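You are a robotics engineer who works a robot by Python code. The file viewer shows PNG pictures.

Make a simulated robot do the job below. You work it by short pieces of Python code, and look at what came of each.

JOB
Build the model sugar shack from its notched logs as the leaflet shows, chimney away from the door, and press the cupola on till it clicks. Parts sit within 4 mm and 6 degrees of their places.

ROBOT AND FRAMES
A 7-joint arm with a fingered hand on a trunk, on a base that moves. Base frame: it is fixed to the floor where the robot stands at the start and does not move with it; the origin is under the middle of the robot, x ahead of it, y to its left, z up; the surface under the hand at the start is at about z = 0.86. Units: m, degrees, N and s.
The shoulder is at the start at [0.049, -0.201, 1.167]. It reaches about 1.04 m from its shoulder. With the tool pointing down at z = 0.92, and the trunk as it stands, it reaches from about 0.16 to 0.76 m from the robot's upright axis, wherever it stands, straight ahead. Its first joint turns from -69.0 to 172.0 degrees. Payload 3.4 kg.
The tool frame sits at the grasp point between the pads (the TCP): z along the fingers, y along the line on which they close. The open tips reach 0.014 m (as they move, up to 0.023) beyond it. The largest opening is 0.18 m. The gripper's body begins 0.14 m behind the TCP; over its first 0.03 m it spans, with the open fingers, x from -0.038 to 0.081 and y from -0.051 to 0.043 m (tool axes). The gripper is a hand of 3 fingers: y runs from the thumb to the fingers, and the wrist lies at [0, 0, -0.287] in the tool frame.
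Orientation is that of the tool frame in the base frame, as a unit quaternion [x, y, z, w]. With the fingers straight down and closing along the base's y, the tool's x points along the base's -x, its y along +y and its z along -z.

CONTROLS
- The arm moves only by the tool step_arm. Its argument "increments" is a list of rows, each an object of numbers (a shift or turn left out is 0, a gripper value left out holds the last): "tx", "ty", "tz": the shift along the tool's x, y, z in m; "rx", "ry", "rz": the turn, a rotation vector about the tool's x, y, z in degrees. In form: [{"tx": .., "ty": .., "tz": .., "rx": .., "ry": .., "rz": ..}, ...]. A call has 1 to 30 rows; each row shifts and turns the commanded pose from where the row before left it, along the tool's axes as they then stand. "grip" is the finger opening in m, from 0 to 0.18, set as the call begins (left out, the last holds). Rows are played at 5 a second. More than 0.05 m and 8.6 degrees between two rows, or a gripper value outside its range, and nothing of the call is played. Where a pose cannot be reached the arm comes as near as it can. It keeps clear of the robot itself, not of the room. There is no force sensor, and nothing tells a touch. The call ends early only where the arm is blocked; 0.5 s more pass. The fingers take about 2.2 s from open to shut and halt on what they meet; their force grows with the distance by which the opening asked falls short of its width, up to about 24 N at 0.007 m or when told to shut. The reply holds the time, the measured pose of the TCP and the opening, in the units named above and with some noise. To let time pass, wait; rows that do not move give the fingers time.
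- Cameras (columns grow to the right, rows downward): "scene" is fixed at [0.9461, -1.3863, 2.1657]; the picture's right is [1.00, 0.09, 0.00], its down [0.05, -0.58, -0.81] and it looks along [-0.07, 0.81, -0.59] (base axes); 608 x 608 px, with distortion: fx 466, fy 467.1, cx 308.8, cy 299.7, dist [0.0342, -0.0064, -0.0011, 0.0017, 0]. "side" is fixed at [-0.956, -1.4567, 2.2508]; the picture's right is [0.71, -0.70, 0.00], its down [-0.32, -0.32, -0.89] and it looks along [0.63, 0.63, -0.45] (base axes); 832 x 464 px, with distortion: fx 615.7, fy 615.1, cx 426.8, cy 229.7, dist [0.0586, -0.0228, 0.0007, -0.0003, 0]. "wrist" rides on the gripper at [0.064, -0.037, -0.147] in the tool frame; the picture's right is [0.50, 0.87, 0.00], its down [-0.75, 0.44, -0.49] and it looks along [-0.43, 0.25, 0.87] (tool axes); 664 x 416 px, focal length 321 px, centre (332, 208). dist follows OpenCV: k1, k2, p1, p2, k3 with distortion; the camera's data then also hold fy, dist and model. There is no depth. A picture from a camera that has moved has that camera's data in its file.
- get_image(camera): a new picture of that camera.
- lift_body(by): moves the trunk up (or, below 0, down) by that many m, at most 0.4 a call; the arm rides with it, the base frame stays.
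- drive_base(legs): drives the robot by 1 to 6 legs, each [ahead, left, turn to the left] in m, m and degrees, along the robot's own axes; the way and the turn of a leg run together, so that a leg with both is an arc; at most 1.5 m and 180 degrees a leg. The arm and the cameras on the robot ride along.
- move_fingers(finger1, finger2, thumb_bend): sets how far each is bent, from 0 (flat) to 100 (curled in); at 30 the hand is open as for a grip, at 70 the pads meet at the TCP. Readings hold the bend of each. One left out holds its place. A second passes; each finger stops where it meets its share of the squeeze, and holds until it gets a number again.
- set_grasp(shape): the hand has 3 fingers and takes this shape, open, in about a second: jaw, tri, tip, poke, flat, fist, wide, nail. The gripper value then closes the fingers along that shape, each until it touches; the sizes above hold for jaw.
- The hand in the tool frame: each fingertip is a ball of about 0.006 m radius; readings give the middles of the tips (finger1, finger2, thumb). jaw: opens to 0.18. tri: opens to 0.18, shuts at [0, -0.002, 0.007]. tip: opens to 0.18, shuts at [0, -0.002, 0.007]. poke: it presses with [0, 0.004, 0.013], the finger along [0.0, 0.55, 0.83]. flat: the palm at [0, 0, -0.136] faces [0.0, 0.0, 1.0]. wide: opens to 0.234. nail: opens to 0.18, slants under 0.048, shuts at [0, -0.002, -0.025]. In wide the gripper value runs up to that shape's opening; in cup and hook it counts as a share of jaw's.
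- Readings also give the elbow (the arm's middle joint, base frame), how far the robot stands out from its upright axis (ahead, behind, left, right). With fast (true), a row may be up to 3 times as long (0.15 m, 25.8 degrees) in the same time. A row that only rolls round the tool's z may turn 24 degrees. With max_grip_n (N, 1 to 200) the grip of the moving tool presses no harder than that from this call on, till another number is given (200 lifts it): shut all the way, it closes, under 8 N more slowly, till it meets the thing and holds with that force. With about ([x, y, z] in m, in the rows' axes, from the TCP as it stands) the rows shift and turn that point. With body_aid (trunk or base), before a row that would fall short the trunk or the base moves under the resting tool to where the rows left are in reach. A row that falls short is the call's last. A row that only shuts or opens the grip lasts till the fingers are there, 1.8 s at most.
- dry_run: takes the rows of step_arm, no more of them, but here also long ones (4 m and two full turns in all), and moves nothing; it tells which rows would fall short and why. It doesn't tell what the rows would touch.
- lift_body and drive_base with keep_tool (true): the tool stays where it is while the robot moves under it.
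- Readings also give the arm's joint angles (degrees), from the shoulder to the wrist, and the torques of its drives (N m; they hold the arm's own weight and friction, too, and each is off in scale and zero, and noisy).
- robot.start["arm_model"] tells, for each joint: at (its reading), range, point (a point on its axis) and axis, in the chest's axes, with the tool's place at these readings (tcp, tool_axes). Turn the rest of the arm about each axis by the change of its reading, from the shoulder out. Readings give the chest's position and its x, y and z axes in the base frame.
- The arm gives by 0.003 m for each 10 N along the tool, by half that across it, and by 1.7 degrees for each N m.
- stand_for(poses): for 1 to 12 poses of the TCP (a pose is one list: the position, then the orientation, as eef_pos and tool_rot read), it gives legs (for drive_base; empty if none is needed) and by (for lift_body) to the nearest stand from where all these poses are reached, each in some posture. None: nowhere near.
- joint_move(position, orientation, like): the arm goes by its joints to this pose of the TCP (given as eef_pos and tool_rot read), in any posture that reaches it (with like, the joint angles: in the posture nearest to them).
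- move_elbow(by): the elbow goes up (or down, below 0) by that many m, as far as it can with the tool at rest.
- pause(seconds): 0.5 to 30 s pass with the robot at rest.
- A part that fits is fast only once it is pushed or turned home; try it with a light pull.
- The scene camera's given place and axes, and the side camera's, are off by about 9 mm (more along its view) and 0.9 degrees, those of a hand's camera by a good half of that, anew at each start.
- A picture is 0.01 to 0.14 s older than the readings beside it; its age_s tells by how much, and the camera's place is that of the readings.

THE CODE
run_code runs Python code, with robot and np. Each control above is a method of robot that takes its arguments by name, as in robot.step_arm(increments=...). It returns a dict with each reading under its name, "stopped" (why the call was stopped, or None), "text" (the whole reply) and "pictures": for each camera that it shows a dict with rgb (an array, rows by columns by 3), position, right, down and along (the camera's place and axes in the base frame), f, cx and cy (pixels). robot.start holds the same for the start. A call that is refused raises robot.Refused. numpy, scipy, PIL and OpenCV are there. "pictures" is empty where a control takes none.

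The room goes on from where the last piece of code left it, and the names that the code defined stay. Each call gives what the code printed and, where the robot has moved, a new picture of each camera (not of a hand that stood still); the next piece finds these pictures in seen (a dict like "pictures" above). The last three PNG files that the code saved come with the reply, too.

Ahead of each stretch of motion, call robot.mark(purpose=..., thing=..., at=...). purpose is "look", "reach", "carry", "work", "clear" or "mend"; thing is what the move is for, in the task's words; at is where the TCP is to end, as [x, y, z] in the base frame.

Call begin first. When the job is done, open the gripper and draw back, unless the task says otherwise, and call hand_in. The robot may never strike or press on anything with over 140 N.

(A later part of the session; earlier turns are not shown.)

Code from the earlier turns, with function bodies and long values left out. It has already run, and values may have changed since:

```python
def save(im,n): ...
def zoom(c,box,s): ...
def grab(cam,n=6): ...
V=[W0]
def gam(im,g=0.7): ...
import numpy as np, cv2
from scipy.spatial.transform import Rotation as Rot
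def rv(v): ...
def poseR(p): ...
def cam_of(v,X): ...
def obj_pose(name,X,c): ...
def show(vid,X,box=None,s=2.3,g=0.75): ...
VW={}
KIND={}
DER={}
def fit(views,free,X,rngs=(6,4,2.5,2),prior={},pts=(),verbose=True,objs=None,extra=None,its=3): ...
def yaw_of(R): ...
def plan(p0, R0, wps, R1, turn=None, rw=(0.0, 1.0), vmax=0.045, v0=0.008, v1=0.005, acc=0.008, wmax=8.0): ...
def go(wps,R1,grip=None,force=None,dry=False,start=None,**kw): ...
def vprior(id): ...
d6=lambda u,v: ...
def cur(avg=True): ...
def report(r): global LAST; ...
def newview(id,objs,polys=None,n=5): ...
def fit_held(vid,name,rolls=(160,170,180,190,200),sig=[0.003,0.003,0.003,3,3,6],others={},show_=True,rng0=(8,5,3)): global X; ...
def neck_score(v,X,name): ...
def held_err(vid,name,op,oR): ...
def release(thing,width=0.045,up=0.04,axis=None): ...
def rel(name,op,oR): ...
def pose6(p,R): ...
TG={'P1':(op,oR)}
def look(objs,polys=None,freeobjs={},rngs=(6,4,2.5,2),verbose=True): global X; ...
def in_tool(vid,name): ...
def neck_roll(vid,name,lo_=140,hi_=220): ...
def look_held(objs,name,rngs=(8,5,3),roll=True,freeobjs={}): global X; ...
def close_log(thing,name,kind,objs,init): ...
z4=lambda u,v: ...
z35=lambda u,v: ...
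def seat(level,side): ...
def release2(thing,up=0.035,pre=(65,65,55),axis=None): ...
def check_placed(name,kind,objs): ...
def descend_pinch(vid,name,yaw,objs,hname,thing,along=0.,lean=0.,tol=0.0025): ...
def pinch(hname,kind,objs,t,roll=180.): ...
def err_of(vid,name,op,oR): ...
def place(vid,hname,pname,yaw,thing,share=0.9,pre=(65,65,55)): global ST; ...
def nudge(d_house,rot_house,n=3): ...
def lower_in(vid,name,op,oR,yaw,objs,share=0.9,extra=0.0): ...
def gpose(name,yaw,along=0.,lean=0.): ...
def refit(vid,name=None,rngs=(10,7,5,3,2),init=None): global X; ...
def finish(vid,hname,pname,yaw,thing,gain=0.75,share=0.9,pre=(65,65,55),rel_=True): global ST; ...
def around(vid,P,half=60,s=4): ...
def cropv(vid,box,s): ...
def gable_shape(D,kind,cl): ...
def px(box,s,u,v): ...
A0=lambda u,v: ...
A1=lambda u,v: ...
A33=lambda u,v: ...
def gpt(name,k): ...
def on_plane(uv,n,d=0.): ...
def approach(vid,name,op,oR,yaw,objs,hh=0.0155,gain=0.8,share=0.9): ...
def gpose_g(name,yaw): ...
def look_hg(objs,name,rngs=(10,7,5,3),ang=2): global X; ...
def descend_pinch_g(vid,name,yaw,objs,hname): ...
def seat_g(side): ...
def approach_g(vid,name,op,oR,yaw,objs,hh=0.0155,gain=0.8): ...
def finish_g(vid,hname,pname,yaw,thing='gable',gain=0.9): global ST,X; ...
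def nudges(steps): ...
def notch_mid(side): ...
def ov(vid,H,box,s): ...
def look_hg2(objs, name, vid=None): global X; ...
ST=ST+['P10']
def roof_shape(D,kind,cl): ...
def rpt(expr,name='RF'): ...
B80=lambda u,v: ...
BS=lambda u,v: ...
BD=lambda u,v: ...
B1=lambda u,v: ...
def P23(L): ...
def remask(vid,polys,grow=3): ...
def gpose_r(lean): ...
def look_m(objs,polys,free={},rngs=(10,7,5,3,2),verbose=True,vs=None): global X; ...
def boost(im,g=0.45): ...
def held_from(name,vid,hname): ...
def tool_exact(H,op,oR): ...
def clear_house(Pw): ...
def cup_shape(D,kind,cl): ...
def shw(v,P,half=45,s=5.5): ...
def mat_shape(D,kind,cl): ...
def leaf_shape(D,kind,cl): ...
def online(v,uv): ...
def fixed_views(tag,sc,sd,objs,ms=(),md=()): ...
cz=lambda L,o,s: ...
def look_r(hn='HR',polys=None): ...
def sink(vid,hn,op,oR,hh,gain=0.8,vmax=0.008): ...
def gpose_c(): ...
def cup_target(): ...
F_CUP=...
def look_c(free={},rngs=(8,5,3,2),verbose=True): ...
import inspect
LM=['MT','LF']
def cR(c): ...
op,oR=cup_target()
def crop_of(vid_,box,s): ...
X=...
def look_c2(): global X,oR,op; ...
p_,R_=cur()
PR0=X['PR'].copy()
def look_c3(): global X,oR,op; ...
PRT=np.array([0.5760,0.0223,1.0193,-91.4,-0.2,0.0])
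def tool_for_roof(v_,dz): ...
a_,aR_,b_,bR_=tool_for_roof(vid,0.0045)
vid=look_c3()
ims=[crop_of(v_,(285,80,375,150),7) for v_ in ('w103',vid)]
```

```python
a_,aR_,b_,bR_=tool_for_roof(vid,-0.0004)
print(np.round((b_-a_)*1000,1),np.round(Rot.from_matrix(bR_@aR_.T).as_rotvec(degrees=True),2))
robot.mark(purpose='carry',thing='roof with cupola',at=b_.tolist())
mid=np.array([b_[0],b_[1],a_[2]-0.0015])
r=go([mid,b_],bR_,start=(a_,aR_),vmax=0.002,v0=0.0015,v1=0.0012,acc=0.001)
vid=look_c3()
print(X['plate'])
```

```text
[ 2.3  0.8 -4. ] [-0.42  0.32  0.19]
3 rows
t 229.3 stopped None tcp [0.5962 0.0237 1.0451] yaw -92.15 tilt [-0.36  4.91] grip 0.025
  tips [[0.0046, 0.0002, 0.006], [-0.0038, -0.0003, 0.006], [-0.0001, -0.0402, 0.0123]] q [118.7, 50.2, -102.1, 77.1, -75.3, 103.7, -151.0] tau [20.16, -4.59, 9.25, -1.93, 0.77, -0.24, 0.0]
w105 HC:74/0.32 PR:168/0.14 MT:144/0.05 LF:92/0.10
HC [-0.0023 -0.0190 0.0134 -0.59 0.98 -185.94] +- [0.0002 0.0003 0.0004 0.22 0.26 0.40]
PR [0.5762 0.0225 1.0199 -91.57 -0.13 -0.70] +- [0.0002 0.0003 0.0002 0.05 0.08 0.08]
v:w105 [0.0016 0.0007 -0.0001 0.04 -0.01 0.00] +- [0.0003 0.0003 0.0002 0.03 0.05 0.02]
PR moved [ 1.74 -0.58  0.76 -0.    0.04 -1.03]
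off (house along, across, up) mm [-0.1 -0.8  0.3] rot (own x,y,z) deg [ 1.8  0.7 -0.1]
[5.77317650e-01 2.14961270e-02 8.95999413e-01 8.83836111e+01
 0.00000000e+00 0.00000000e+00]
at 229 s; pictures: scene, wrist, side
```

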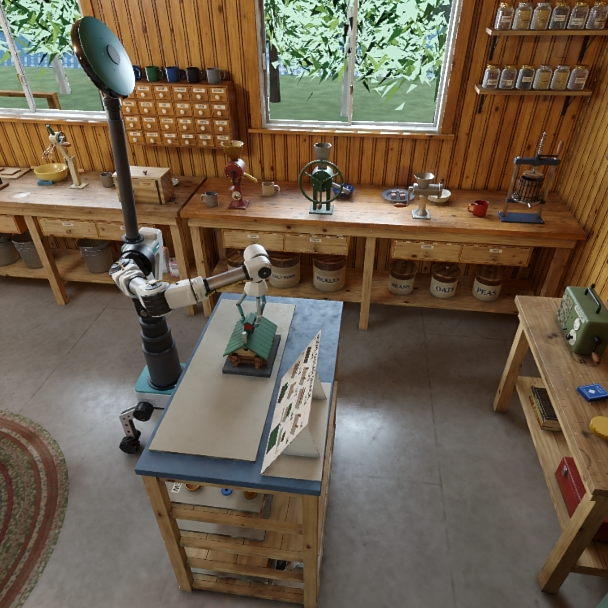

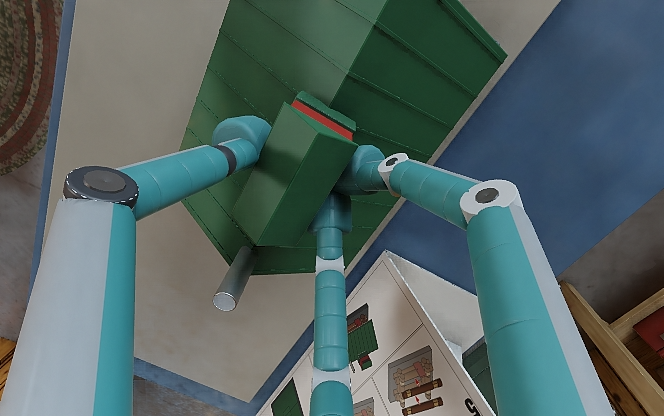

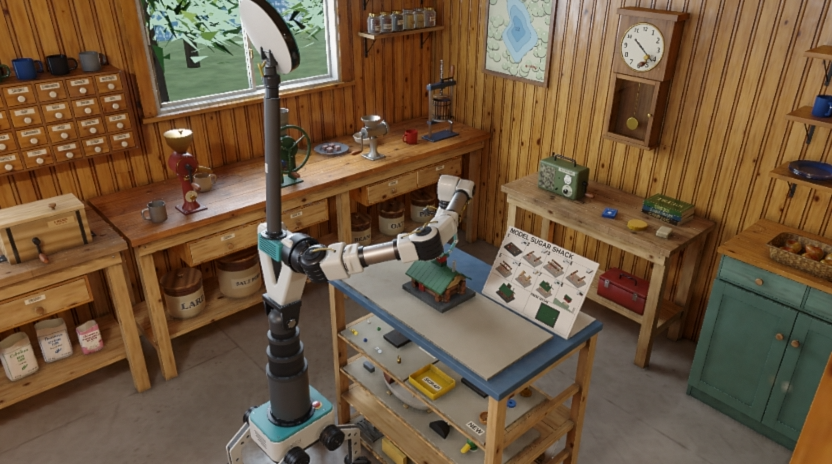

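```python
p_,R_=cur()
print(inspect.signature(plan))
Rend=rv([0,0,0])@np.array([[0,1,0],[1,0,0],[0,0,-1.0]]); print(yaw_of(Rend),yaw_of(R_))
END=np.array([0.545,0.165,1.15])
wps=[p_+[0,0,0.055],np.array([0.585,0.05,1.135]),END]
go(wps,Rend,dry=True,v0=0.005,v1=0.008,acc=0.005,vmax=0.035)
rows,ps,Rs=plan(p_,R_,wps,Rend,v0=0.005,v1=0.008,acc=0.005,vmax=0.035)
print(np.round(ps,3))
```

```text
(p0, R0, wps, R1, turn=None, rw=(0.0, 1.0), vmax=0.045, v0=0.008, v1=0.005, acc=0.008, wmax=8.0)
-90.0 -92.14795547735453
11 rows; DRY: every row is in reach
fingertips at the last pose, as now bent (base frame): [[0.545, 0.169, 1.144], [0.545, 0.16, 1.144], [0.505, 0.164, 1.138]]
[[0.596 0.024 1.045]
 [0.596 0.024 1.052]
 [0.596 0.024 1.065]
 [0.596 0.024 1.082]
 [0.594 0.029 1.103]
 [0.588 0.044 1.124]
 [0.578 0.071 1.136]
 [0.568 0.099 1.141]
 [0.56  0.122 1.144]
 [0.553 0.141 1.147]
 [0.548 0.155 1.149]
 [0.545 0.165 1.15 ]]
at 229 s; pictures: scene, wrist, side
```

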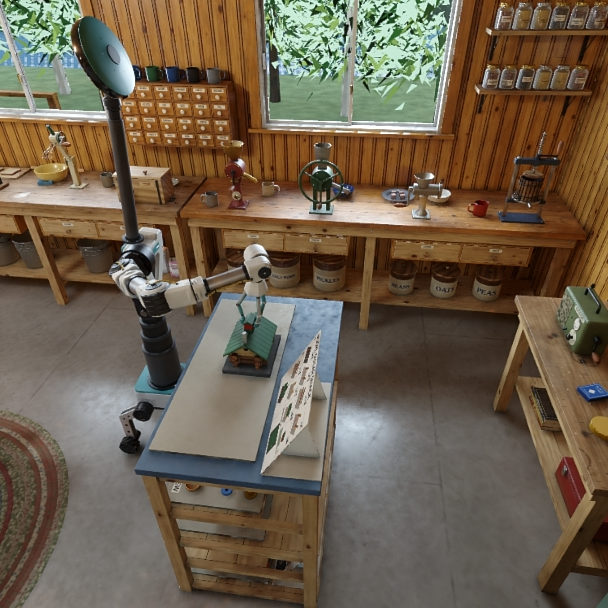

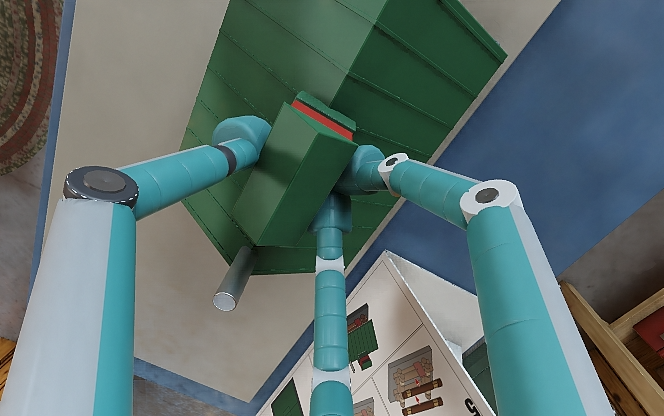

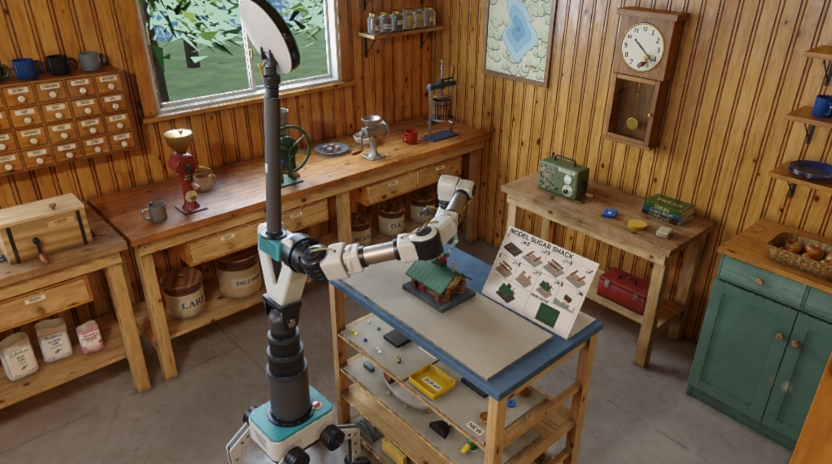

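```python
robot.mark(purpose='clear',thing='cupola',at=END.tolist())
r=robot.move_fingers(finger1=58,finger2=58,thumb_bend=46); report(r); print(r['bend'])
p_,R_=cur()
Rr=poseR(X['PR'])
for t_ in r['fingertips']:
    print(np.round(Rr.T@(p_+[0.0016,0.0007,0]+R_@np.array(t_)-X['PR'][:3]),4))
```

```text
t 230.4 stopped None tcp [0.5965 0.0236 1.0444] yaw -92.19 tilt [-0.35  4.83] grip 0.069
  tips [[0.0306, 0.0183, 0.0067], [-0.0314, 0.0172, 0.0069], [0.0003, -0.0608, 0.0071]] q [118.7, 50.2, -102.1, 77.1, -75.3, 103.6, -151.0] tau [21.17, -4.04, 9.8, -1.59, 1.16, -0.05, 0.06]
[57.0, 57.0, 46.0]
[-0.0327  0.0396  0.0166]
[0.0293 0.0378 0.0169]
[-0.0033 -0.0397  0.022 ]
at 230 s; pictures: scene, wrist, side
```

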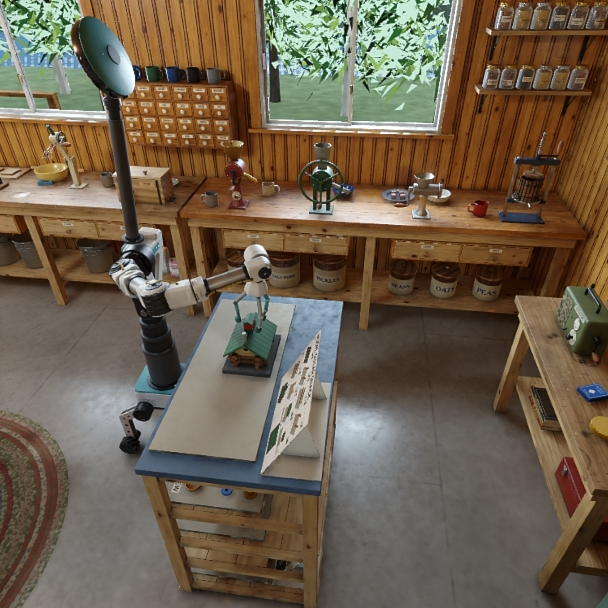

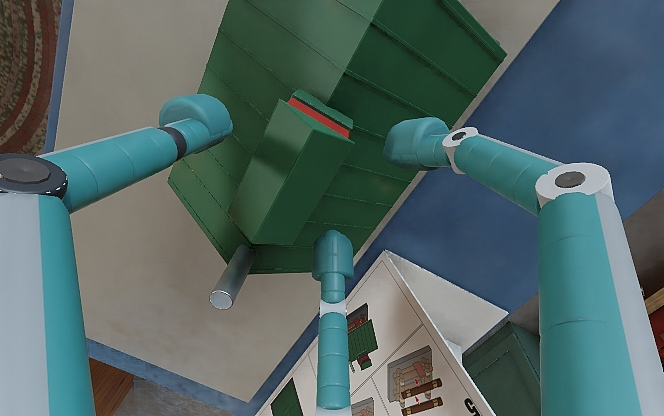

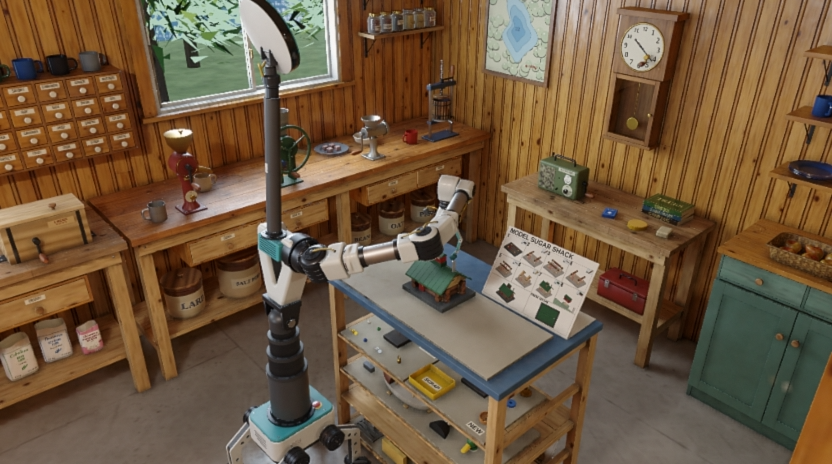

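```python
F_OPEN3=[[(0,150),(150,120),(158,92),(215,90),(238,120),(228,142),(186,162),(72,222),(105,416),(0,416)],
 [(310,228),(356,228),(358,416),(312,416)],
 [(380,140),(400,114),(480,122),(560,158),(615,165),(664,380),(664,416),(535,416),(532,218),(440,172),(390,172)]]
print(F_CUP[0][:3], KIND.get('PC'), KIND.get('HC'), 'PC' in X)
vid=look_m(['HC','PR']+LM,F_OPEN3,free={'PR':[0.002,0.002,0.002,1,1,1],'HC':[0.003,0.003,0.003,2,2,2]},rngs=(8,5,3,2))
for it in range(2):
    X=fit([vid],{'HC':[0.004,0.004,0.004,3,3,3],'PR':[0.002,0.002,0.003,1,1.5,1.5],'v:'+vid:[0.003,0.003,0.003,0.06,0.06,0.06]},X,rngs=(4,3,2),prior={'v:'+vid:vprior(vid)},verbose=(it==1))
op,oR=cup_target(); held_err(vid,'HC',op,oR)
Rh=poseR(X['plate']); print('roof vs plate',np.round(Rh.T@(X['PR'][:3]-X['plate'][:3])*1000,1))
print('cupola vs plate',np.round(Rh.T@(obj_pose('HC',X,cam_of(VW[vid],X))[0]-X['plate'][:3])*1000,1))
save(show(vid,X,(140,0,540,320),2.5),'a.png')
```

```text
[(217.3913043478261, 139.13043478260872), (226.08695652173915, 126.08695652173914), (260.8695652173913, 119.56521739130436)] None cup False
w106 HC:93/0.25 PR:161/0.13 MT:140/0.05 LF:87/0.08
v:w106 [0.0021 0.0007 0.0008 0.01 -0.00 0.03] +- [0.0002 0.0003 0.0002 0.03 0.05 0.02]
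PR [0.5751 0.0224 1.0194 -91.55 -0.15 -0.00] +- [0.0002 0.0003 0.0002 0.06 0.08 0.08]
HC [-0.0022 -0.0208 0.0135 -0.59 0.92 -186.63] +- [0.0002 0.0002 0.0003 0.20 0.27 0.42]
w106 HC:92/0.25 PR:160/0.14 MT:140/0.05 LF:87/0.08
HC [-0.0022 -0.0208 0.0135 -0.58 1.02 -186.64] +- [0.0002 0.0002 0.0003 0.20 0.27 0.42]
PR [0.5751 0.0224 1.0193 -91.54 -0.16 0.01] +- [0.0002 0.0003 0.0002 0.06 0.08 0.08]
v:w106 [0.0021 0.0008 0.0008 0.01 -0.01 0.03] +- [0.0002 0.0003 0.0002 0.03 0.05 0.02]
off (house along, across, up) mm [-0.  -1.   0.4] rot (own x,y,z) deg [ 1.8  0.7 -0.1]
roof vs plate [  0.9   2.2 123.3]
cupola vs plate [  0.9   1.3 137.2]
at 230 s; pictures: a.png
```

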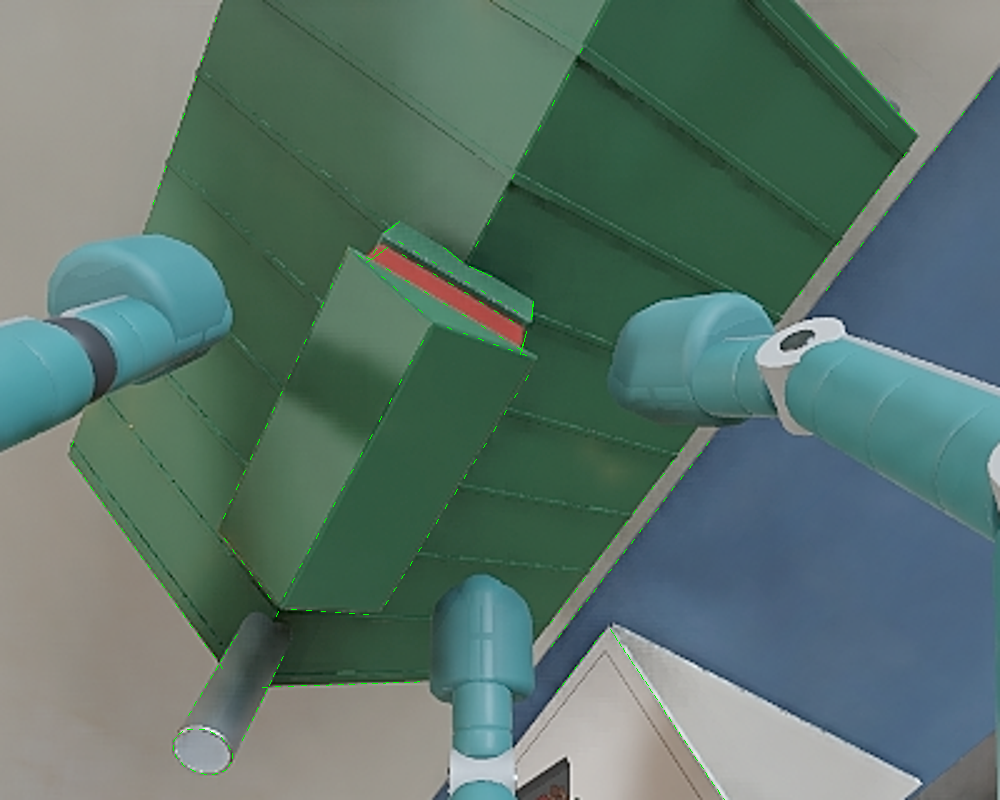

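```python
print(ST)
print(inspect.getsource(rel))
for n_ in ST:
    if n_.startswith('P'):
        p0_,R0_=X[n_][:3],poseR(X[n_])
        print(n_,KIND.get(n_),np.round(Rh.T@(p0_-X['plate'][:3])*1000,1),np.round(X[n_][3:]-[X['plate'][3],0,0],1), np.round(Rh.T@(TG[n_][0]-X['plate'][:3])*1000,1) if n_ in TG else None)
for n_ in ('F','B','door'):
    print(n_,np.round(Rh.T@(X[n_][:3]-X['plate'][:3])*1000,1))
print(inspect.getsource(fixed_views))
```

```text
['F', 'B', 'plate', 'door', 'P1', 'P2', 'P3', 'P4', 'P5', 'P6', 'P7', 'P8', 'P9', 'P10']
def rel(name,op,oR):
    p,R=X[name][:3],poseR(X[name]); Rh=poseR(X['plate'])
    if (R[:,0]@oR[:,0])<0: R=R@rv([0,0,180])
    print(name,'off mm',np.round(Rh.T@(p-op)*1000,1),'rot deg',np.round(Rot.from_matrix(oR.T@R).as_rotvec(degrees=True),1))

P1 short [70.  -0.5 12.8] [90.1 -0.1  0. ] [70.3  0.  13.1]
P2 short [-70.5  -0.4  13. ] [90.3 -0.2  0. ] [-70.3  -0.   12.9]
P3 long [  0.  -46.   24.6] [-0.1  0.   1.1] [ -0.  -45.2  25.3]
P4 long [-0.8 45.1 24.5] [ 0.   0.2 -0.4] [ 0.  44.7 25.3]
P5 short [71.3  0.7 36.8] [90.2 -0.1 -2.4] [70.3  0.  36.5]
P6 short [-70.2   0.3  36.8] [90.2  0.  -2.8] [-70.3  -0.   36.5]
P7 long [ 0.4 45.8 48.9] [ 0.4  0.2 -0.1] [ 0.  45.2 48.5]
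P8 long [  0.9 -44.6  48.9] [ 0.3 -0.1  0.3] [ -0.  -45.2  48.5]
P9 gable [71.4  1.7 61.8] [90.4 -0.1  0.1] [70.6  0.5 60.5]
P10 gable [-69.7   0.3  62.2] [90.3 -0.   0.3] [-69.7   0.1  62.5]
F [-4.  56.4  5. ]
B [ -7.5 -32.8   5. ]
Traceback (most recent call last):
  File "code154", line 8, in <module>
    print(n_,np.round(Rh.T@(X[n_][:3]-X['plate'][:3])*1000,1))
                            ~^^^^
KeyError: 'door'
at 230 s; pictures: none, as the robot has not moved
```

```python
p_,R_=cur()
robot.mark(purpose='clear',thing='cupola',at=END.tolist())
wps=[p_+[0,0,0.055],np.array([0.585,0.05,1.135]),END]
r=go(wps,Rend,grip=0.16,v0=0.006,v1=0.008,acc=0.005,vmax=0.035)
print(r['text'][:400])
```

```text
11 rows
t 233.2 stopped None tcp [0.5457 0.1652 1.1506] yaw -90.16 tilt [-0.22  0.16] grip 0.1594
  tips [[0.0731, 0.0422, 0.0071], [-0.0739, 0.0434, 0.0077], [-0.0001, -0.0869, 0.0069]] q [127.2, 39.9, -96.4, 85.1, -66.9, 106.2, -132.6] tau [20.46, -3.05, 9.27, -3.05, 1.21, -0.05, 0.03]
time: 233.2
eef_pos: [0.5454, 0.1655, 1.1497]
tool_rot: [0.708, 0.706, -0.003, 0.0]
grip_width: 0.1594
shape: jaw
bend: [35.0, 35.0, 34.0]
fingertips: [[0.0731, 0.0422, 0.0071], [-0.0739, 0.0434, 0.0077], [-0.0001, -0.0869, 0.0069]]
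joint angles: [127.2, 39.9, -96.4, 85.1, -66.9, 106.2, -132.6]
joint torques: [20.46, -3.05, 9.27, -3.05, 1.21, -0.05, 0.03]
elbow: [0.3385, -0.1037, 1.3326]
joints al
at 233 s; pictures: scene, wrist, side
```

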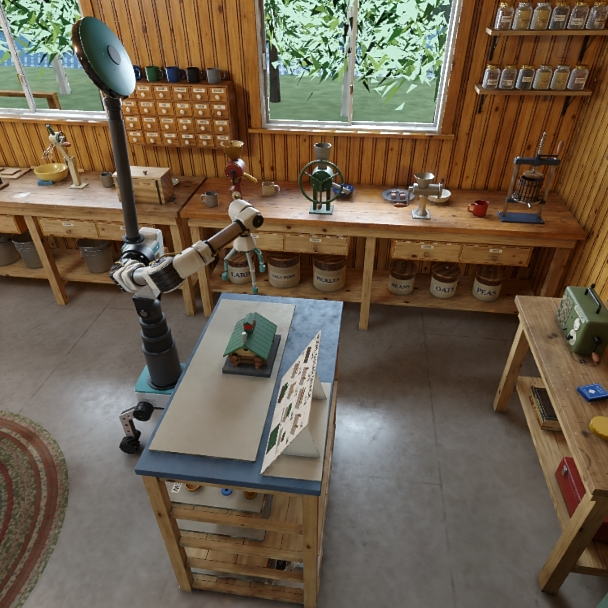

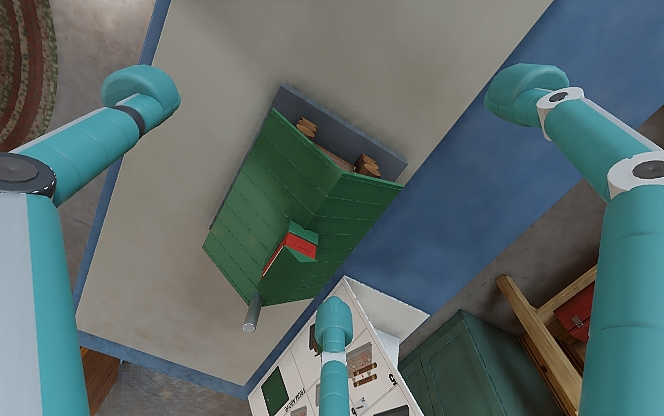

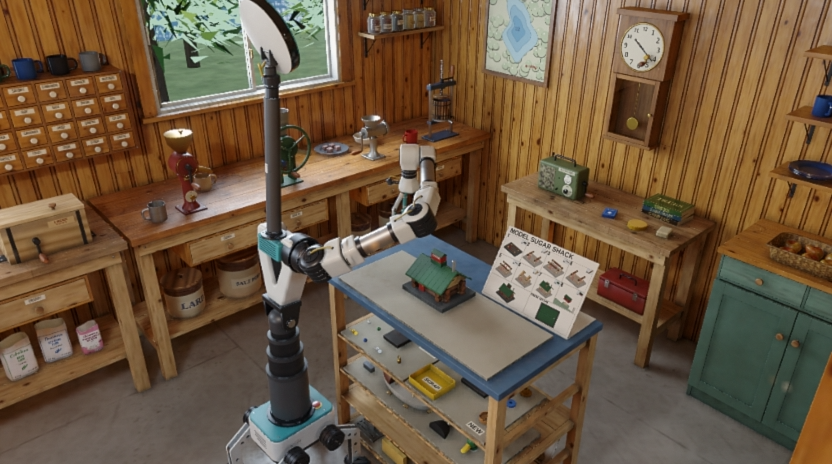

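```python
hp_,hR_=obj_pose('HC',X,cam_of(VW['w106'],X))
X['PC']=pose6(hp_,hR_); KIND['PC']='cup'
F_OPEN4=[[(0,150),(98,105),(100,72),(145,60),(185,95),(175,120),(62,210),(85,416),(0,416)],
 [(312,294),(356,294),(354,416),(316,416)],
 [(480,95),(505,60),(570,62),(664,145),(664,416),(588,416),(602,205),(540,135),(490,120)]]
objs_=['PC','PR','plate','P3','P4','P7','P8','P9']+LM
vid=look_m(objs_,F_OPEN4,free={'PR':[0.002,0.002,0.002,1,1,1],'PC':[0.002,0.002,0.002,2,2,2]},rngs=(6,4,3,2))
Rh=poseR(X['plate'])
for n_ in ('PR','PC'): print(n_,'vs plate',np.round(Rh.T@(X[n_][:3]-X['plate'][:3])*1000,1),np.round(X[n_][3:],1))
op,oR=cup_target(); rel('PC',op,oR)
save(show(vid,X,(180,70,440,340),3.5),'a.png')
save(gam(zoom('scene',(210,295,295,385),9)),'b.png')
save(gam(zoom('side',(390,235,490,320),9)),'c.png')
```

```text
w107 PC:68/0.22 PR:270/0.13 plate:57/0.51 P3:29/0.68 P4:22/0.57 P7:16/0.12 P8:24/0.20 MT:244/0.04 LF:103/0.19
v:w107 [0.0002 0.0008 -0.0011 0.01 0.01 0.01] +- [0.0003 0.0002 0.0002 0.02 0.04 0.02]
PR [0.5753 0.0224 1.0194 -91.58 -0.03 -0.09] +- [0.0002 0.0003 0.0004 0.07 0.11 0.10]
PC [0.5747 0.0232 1.0344 88.43 -0.10 0.94] +- [0.0004 0.0010 0.0011 0.43 0.50 0.62]
PR vs plate [  0.9   2.1 123.4] [-91.6  -0.   -0.1]
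PC vs plate [  1.6   2.6 138.4] [88.4 -0.1  0.9]
PC off mm [0.8 0.6 1.6] rot deg [-0.9  0.1  0. ]
Traceback (most recent call last):
  File "code156", line 12, in <module>
    save(gam(zoom('scene',(210,295,295,385),9)),'b.png')
             ~~~~^^^^^^^^^^^^^^^^^^^^^^^^^^^^^
  File "code4", line 10, in zoom
    return np.array(Image.fromarray(c['rgb'][y0:y1,x0:x1]).resize((int((x1-x0)*s),int((y1-y0)*s)),Image.BICUBIC))
                                    ~^^^^^^^
TypeError: string indices must be integers, not 'str'
at 233 s; pictures: a.png
```

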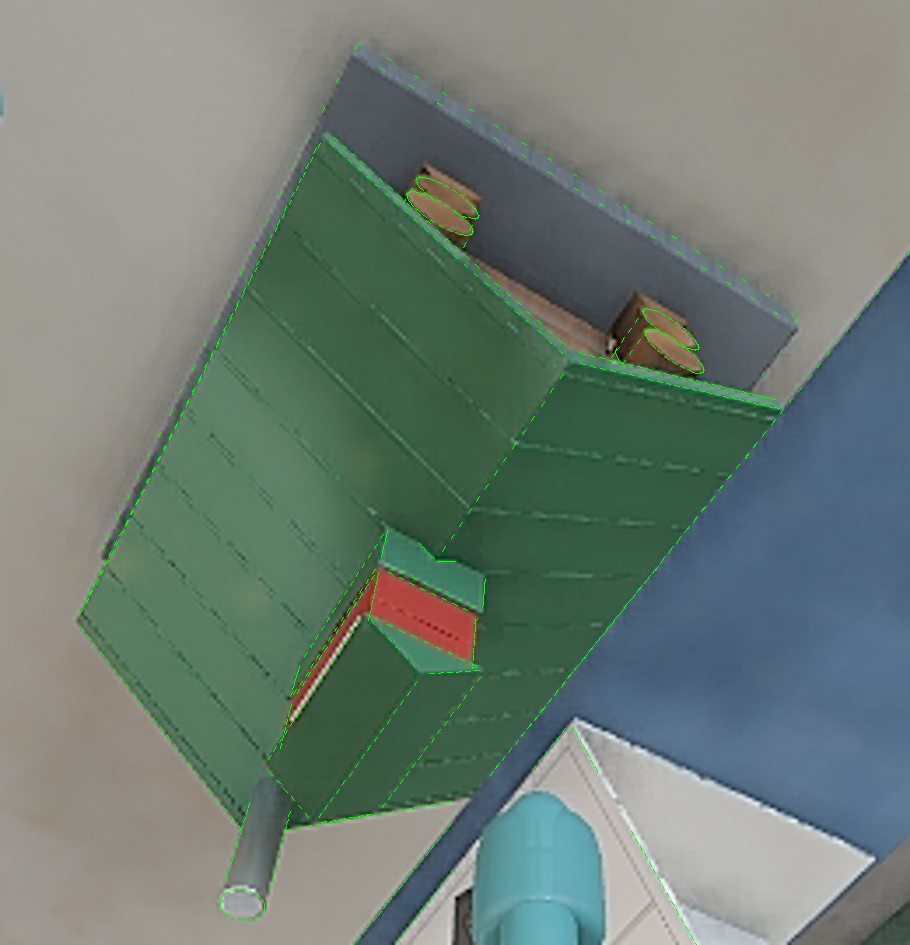

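```python
Xs={k:(v.copy() if hasattr(v,'copy') else v) for k,v in X.items()}
VW['w106']['objs']=['PC','PR']+LM
fr={'PR':[0.002,0.002,0.002,1,1,1],'PC':[0.002,0.002,0.002,2,2,2],'plate':[0.002,0.002,1e-5,0.5,1e-3,1e-3]}
for n_ in ('P3','P4','P7','P8'): fr[n_]=[0.002,0.002,1e-5,1e-3,1e-3,1e-3]
pr={}
for v_ in ('w106','w107'):
    fr['v:'+v_]=[0.003,0.003,0.003,0.06,0.06,0.06]; pr['v:'+v_]=vprior(v_)
Y=fit(['w106','w107'],fr,X,rngs=(4,3,2),prior=pr,verbose=True)
Ry=poseR(Y['plate'])
for n_ in ('PR','PC','P3','P4','P7','P8'): print(n_,'vs plate',np.round(Ry.T@(Y[n_][:3]-Y['plate'][:3])*1000,1),np.round(Y[n_][3:],1))
save(show('w107',Y,(260,70,420,200),6),'a.png')
save(gam(zoom(grab('scene',6),(210,295,295,385),9)),'b.png')
save(gam(zoom(grab('side',6),(390,235,490,320),9)),'c.png')
```

```text
w106 PC:96/0.43 PR:159/0.14 MT:140/0.05 LF:87/0.08
w107 PC:55/0.22 PR:230/0.12 plate:45/0.39 P3:31/0.22 P4:22/0.25 P7:14/0.10 P8:25/0.15 MT:245/0.04 LF:103/0.23
PR [0.5752 0.0223 1.0194 -91.57 -0.09 -0.03] +- [0.0002 0.0002 0.0002 0.05 0.07 0.06]
PC [0.5755 0.0224 1.0335 88.53 -0.28 -0.51] +- [0.0002 0.0003 0.0003 0.22 0.22 0.39]
plate [0.5780 0.0203 0.8960 88.53 -0.00 0.00] +- [0.0004 0.0003 0.0000 0.21 0.00 0.00]
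P3 [0.6218 0.0204 0.9206 88.31 0.03 1.09] +- [0.0004 0.0003 0.0000 0.00 0.00 0.00]
P4 [0.5317 0.0227 0.9205 88.39 0.16 -0.38] +- [0.0004 0.0004 0.0000 0.00 0.00 0.00]
P7 [0.5315 0.0232 0.9449 88.83 0.16 -0.07] +- [0.0004 0.0004 0.0000 0.00 0.00 0.00]
P8 [0.6214 0.0213 0.9449 88.71 -0.15 0.35] +- [0.0004 0.0003 0.0000 0.00 0.00 0.00]
v:w106 [0.0021 0.0007 0.0008 0.01 0.01 0.03] +- [0.0002 0.0002 0.0002 0.02 0.04 0.02]
v:w107 [0.0001 0.0007 -0.0012 0.01 -0.01 0.01] +- [0.0002 0.0002 0.0002 0.02 0.04 0.02]
PR vs plate [  2.    2.9 123.4] [-91.6  -0.1  -0. ]
PC vs plate [  2.1   2.6 137.5] [88.5 -0.3 -0.5]
P3 vs plate [  1.3 -43.8  24.6] [88.3  0.   1.1]
P4 vs plate [ 1.3 46.3 24.5] [88.4  0.2 -0.4]
P7 vs plate [ 1.8 46.5 48.9] [88.8  0.2 -0.1]
P8 vs plate [  2.1 -43.3  48.9] [88.7 -0.1  0.3]
at 233 s; pictures: a.png, b.png, c.png
```

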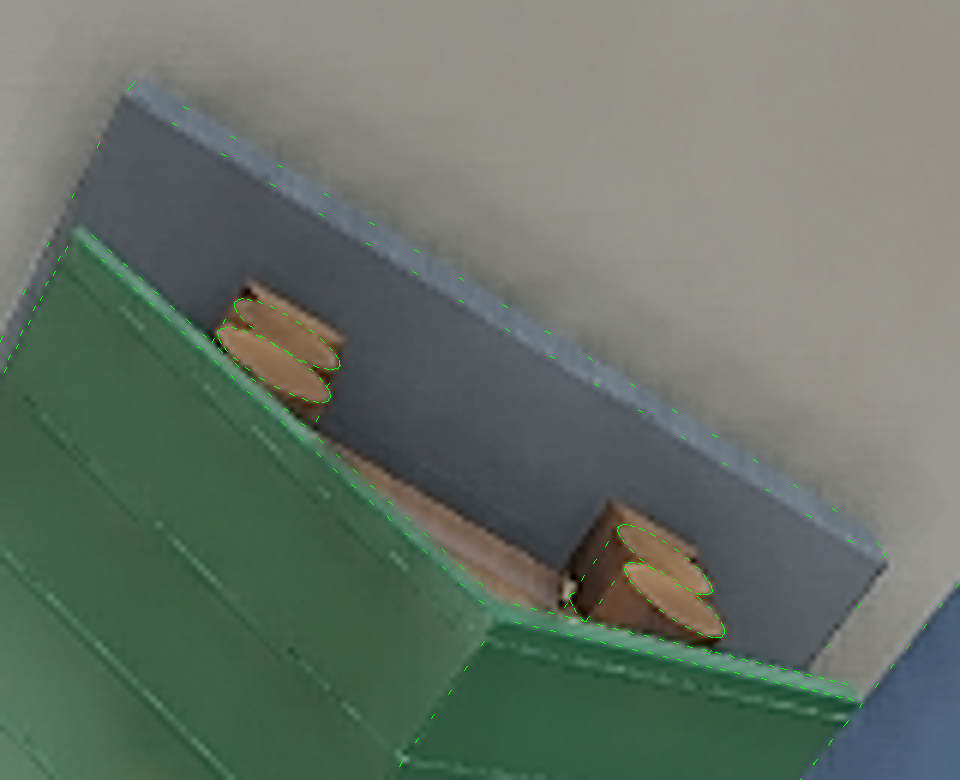

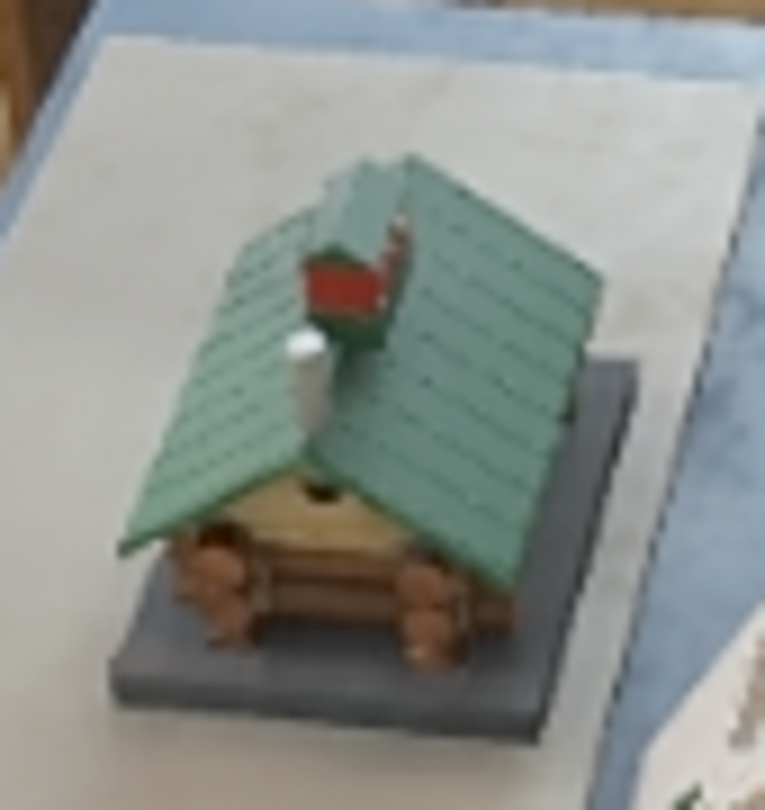

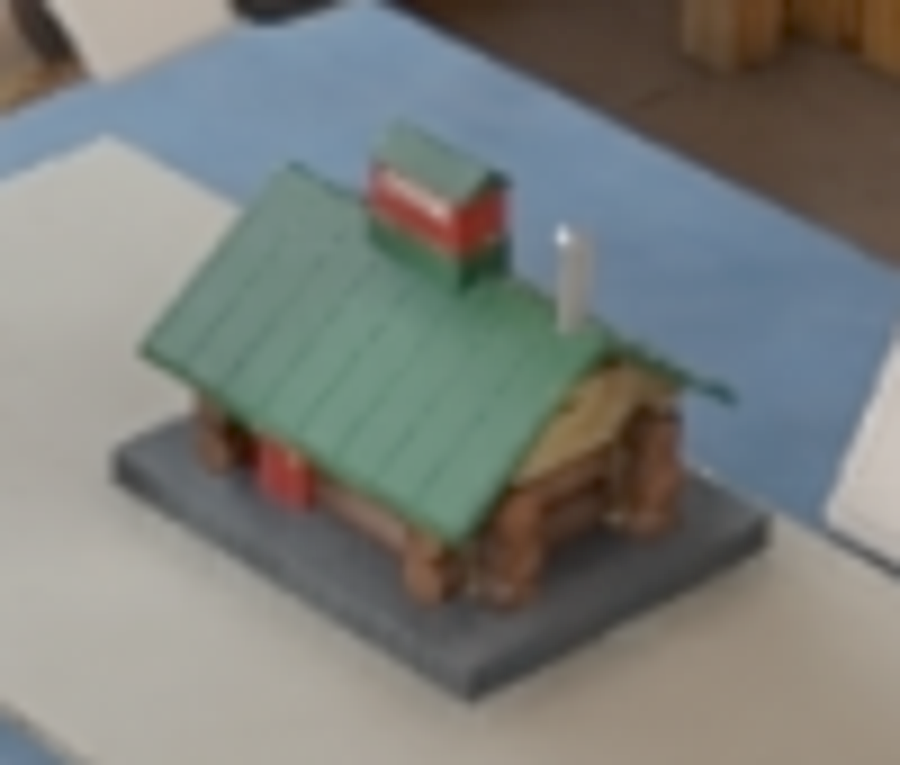

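```python
print(X['F'],X['B'])
sc_=grab('scene',20); sd_=grab('side',20)
allo=['plate','F','B','door','P1','P2','P3','P4','P5','P6','P7','P8','P9','P10','PR','PC','MT','LF']
fixed_views('5',sc_,sd_,allo)
X['PC']=Y['PC'].copy(); X['PR']=Y['PR'].copy()
for vs_ in (['s1','d1'],['s3','d3'],['s4','d4'],['s5','d5']):
    Z=fit(vs_,{'plate':[0.003,0.003,1e-5,1,1e-3,1e-3]},X,rngs=(2,1.5,1.5),verbose=False,objs=['plate'])
    print(vs_,'plate',np.round((Z['plate']-X['plate'])[[0,1,3]]*[1000,1000,1],2))
for vs_ in (['s5'],['d5'],['s5','d5']):
    Z=fit(vs_,{'plate':[0.003,0.003,1e-5,1,1e-3,1e-3],'PR':[0.003,0.003,1e-5,1,1e-3,1e-3]},X,rngs=(2,1.5,1.5),verbose=True,objs=['plate','PR'])
    print(vs_,'roof vs plate',np.round(poseR(Z['plate']).T@(Z['PR'][:3]-Z['plate'][:3])*1000,1))
save(show('s5',X,(210,295,295,385),10),'a.png'); save(show('d5',X,(390,235,490,320),10),'b.png')
```

```text
[5.20841768e-01 1.90744742e-02 9.01000000e-01 8.97888323e+01
 0.00000000e+00 0.00000000e+00] [6.09857063e-01 1.31086061e-02 9.01000000e-01 8.85602164e+01
 0.00000000e+00 0.00000000e+00]
['s1', 'd1'] plate [ 0.39  0.52 -0.11]
['s3', 'd3'] plate [ 0.59  0.62 -0.16]
['s4', 'd4'] plate [ 0.61  0.6  -0.16]
['s5', 'd5'] plate [ 0.49  0.64 -0.19]
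s5 plate:41/0.19 PR:176/0.14
plate [0.5775 0.0221 0.8960 88.25 0.00 0.00] +- [0.0017 0.0011 0.0000 0.74 0.00 0.00]
PR [0.5747 0.0241 1.0194 -91.68 -0.09 -0.03] +- [0.0004 0.0010 0.0000 0.34 0.00 0.00]
['s5'] roof vs plate [  1.9   2.8 123.4]
d5 plate:73/0.16 PR:114/0.15
plate [0.5779 0.0221 0.8960 88.28 0.00 0.00] +- [0.0011 0.0011 0.0000 0.60 0.00 0.00]
PR [0.5749 0.0234 1.0194 -91.95 -0.09 -0.03] +- [0.0010 0.0010 0.0000 0.60 0.00 0.00]
['d5'] roof vs plate [  1.2   3.  123.4]
s5 plate:41/0.18 PR:175/0.15
d5 plate:74/0.17 PR:113/0.16
plate [0.5778 0.0221 0.8960 88.20 0.00 0.00] +- [0.0009 0.0008 0.0000 0.50 0.00 0.00]
PR [0.5748 0.0237 1.0194 -91.75 -0.09 -0.03] +- [0.0004 0.0006 0.0000 0.31 0.00 0.00]
['s5', 'd5'] roof vs plate [  1.4   3.1 123.4]
at 233 s; pictures: a.png, b.png
```

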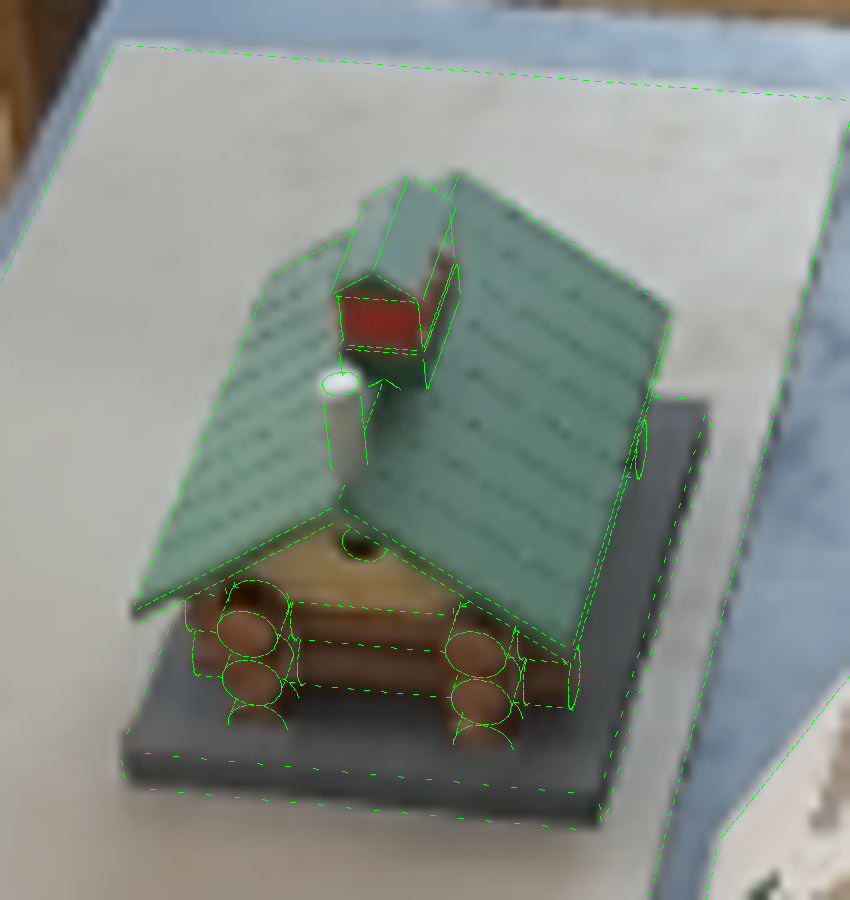

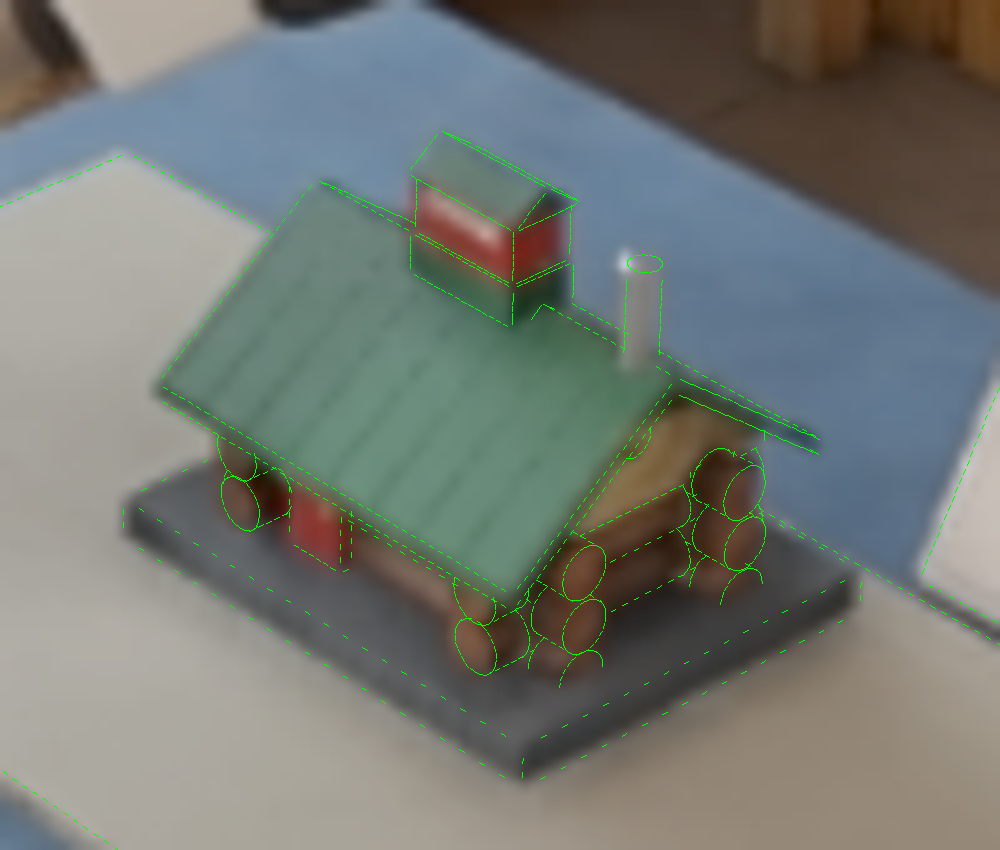

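```python
print(DER.keys())
pv=[v_ for v_ in VW if v_.startswith('w') and 'plate' in VW[v_]['objs']]
print(pv)
print([v_ for v_ in VW if v_.startswith('w') and 'PR' in VW[v_]['objs']])
# same view, more frames, sills included
vid=look_m(['PC','PR','plate','F','B','P3','P4','P7','P8','P1','P5']+LM,F_OPEN4,free={'PR':[0.002,0.002,0.002,1,1,1]},rngs=(3,2,2))
for ob in (['plate'],['F','B']):
    Z=fit([vid],{'plate':[0.003,0.003,1e-5,1e-3,1e-3,1e-3]},X,rngs=(3,2,1.5),verbose=True,objs=ob)
    print(ob,np.round((Z['plate']-X['plate'])[:2]*1000,2))
save(show(vid,X,(270,75,415,190),7),'a.png')
save(gam(zoom(V[-1],(270,75,415,190),7)),'b.png')
```

```text
dict_keys(['F', 'B', 'door'])
['w0', 'w1', 'w2', 'w3', 'w4', 'w5', 'w6', 'w7', 'w8', 'w9', 'w10', 'w11', 'w12', 'w13', 'w14', 'w15', 'w16', 'w17', 'w18', 'w19', 'w20', 'w21', 'w22', 'w23', 'w24', 'w25', 'w26', 'w27', 'w28', 'w33', 'w34', 'w35', 'w36', 'w37', 'w38', 'w39', 'w40', 'w41', 'w46', 'w47', 'w48', 'w49', 'w50', 'w53', 'w54', 'w55', 'w59', 'w60', 'w61', 'w62', 'w63', 'w64', 'w65', 'w66', 'w67', 'w68', 'w69', 'w70', 'w71', 'w72', 'w73', 'w74', 'w75', 'w76', 'w77', 'w78', 'w79', 'w80', 'w81', 'w84', 'w85', 'w86', 'w92', 'w93', 'w94', 'w107']
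['w91', 'w92', 'w93', 'w94', 'w95', 'w96', 'w97', 'w98', 'w99', 'w100', 'w101', 'w102', 'w103', 'w104', 'w105', 'w106', 'w107']
w108 PC:56/0.18 PR:258/0.13 plate:57/0.48 F:6/0.42 B:10/1.17 P3:21/0.76 P4:15/0.56 P7:18/0.15 P8:24/0.18 P1:7/0.22 P5:4/0.20 MT:244/0.04 LF:103/0.23
v:w108 [-0.0000 0.0008 -0.0011 0.02 -0.03 0.01] +- [0.0002 0.0001 0.0002 0.02 0.03 0.02]
PR [0.5750 0.0223 1.0194 -91.56 -0.03 0.00] +- [0.0002 0.0002 0.0003 0.07 0.11 0.10]
w108 plate:48/0.41
plate [0.5778 0.0204 0.8960 88.38 -0.00 0.00] +- [0.0002 0.0002 0.0000 0.00 0.00 0.00]
['plate'] [ 0.45 -1.11]
w108 F:7/0.16 B:8/0.44
plate [0.5774 0.0230 0.8960 88.38 0.00 -0.00] +- [0.0005 0.0004 0.0000 0.00 0.00 0.00]
['F', 'B'] [0.06 1.54]
at 233 s; pictures: a.png, b.png
```

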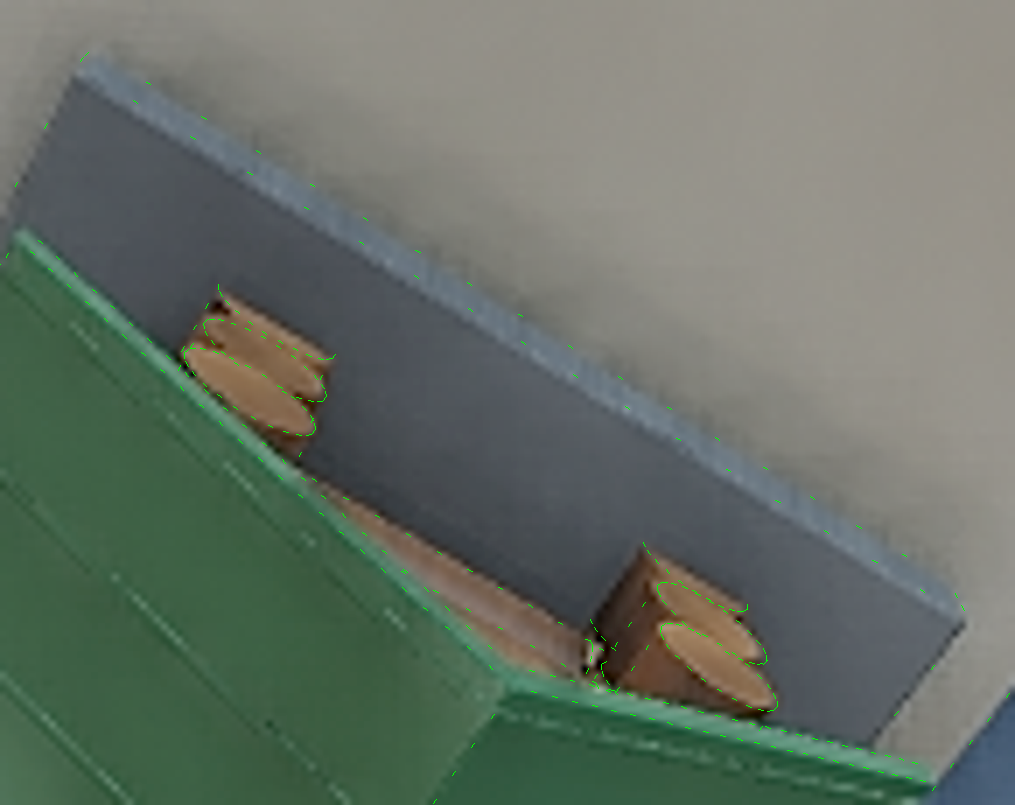

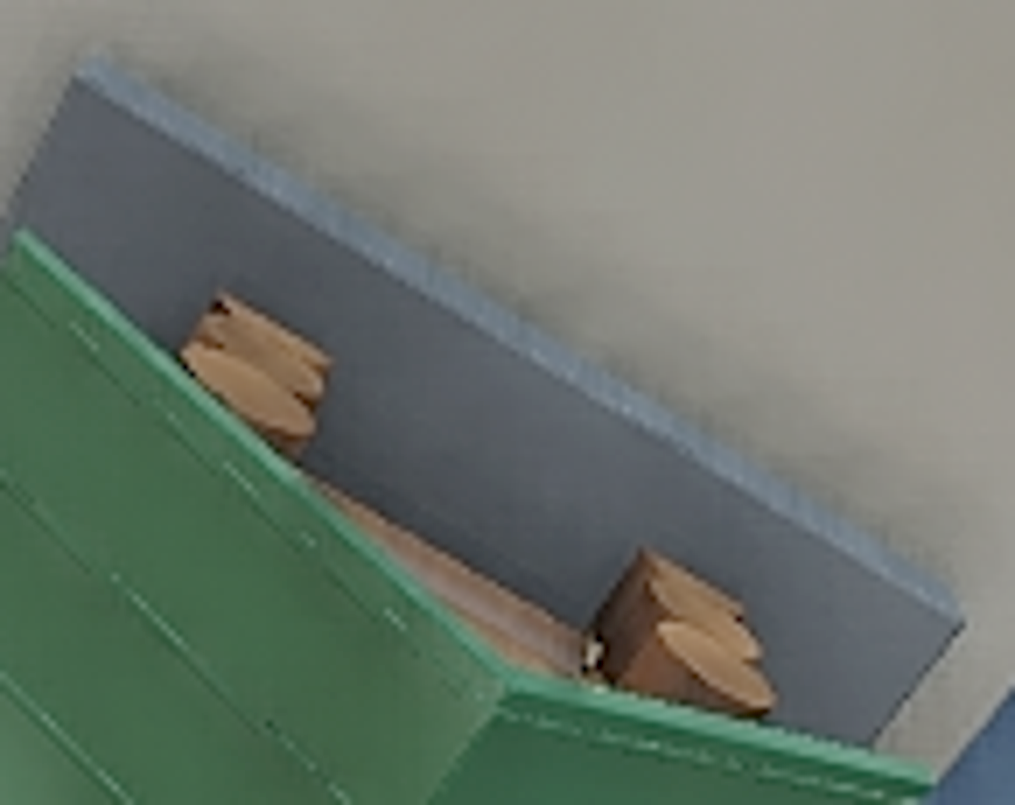

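Request:
hand_in()

```text
Handed in.
```

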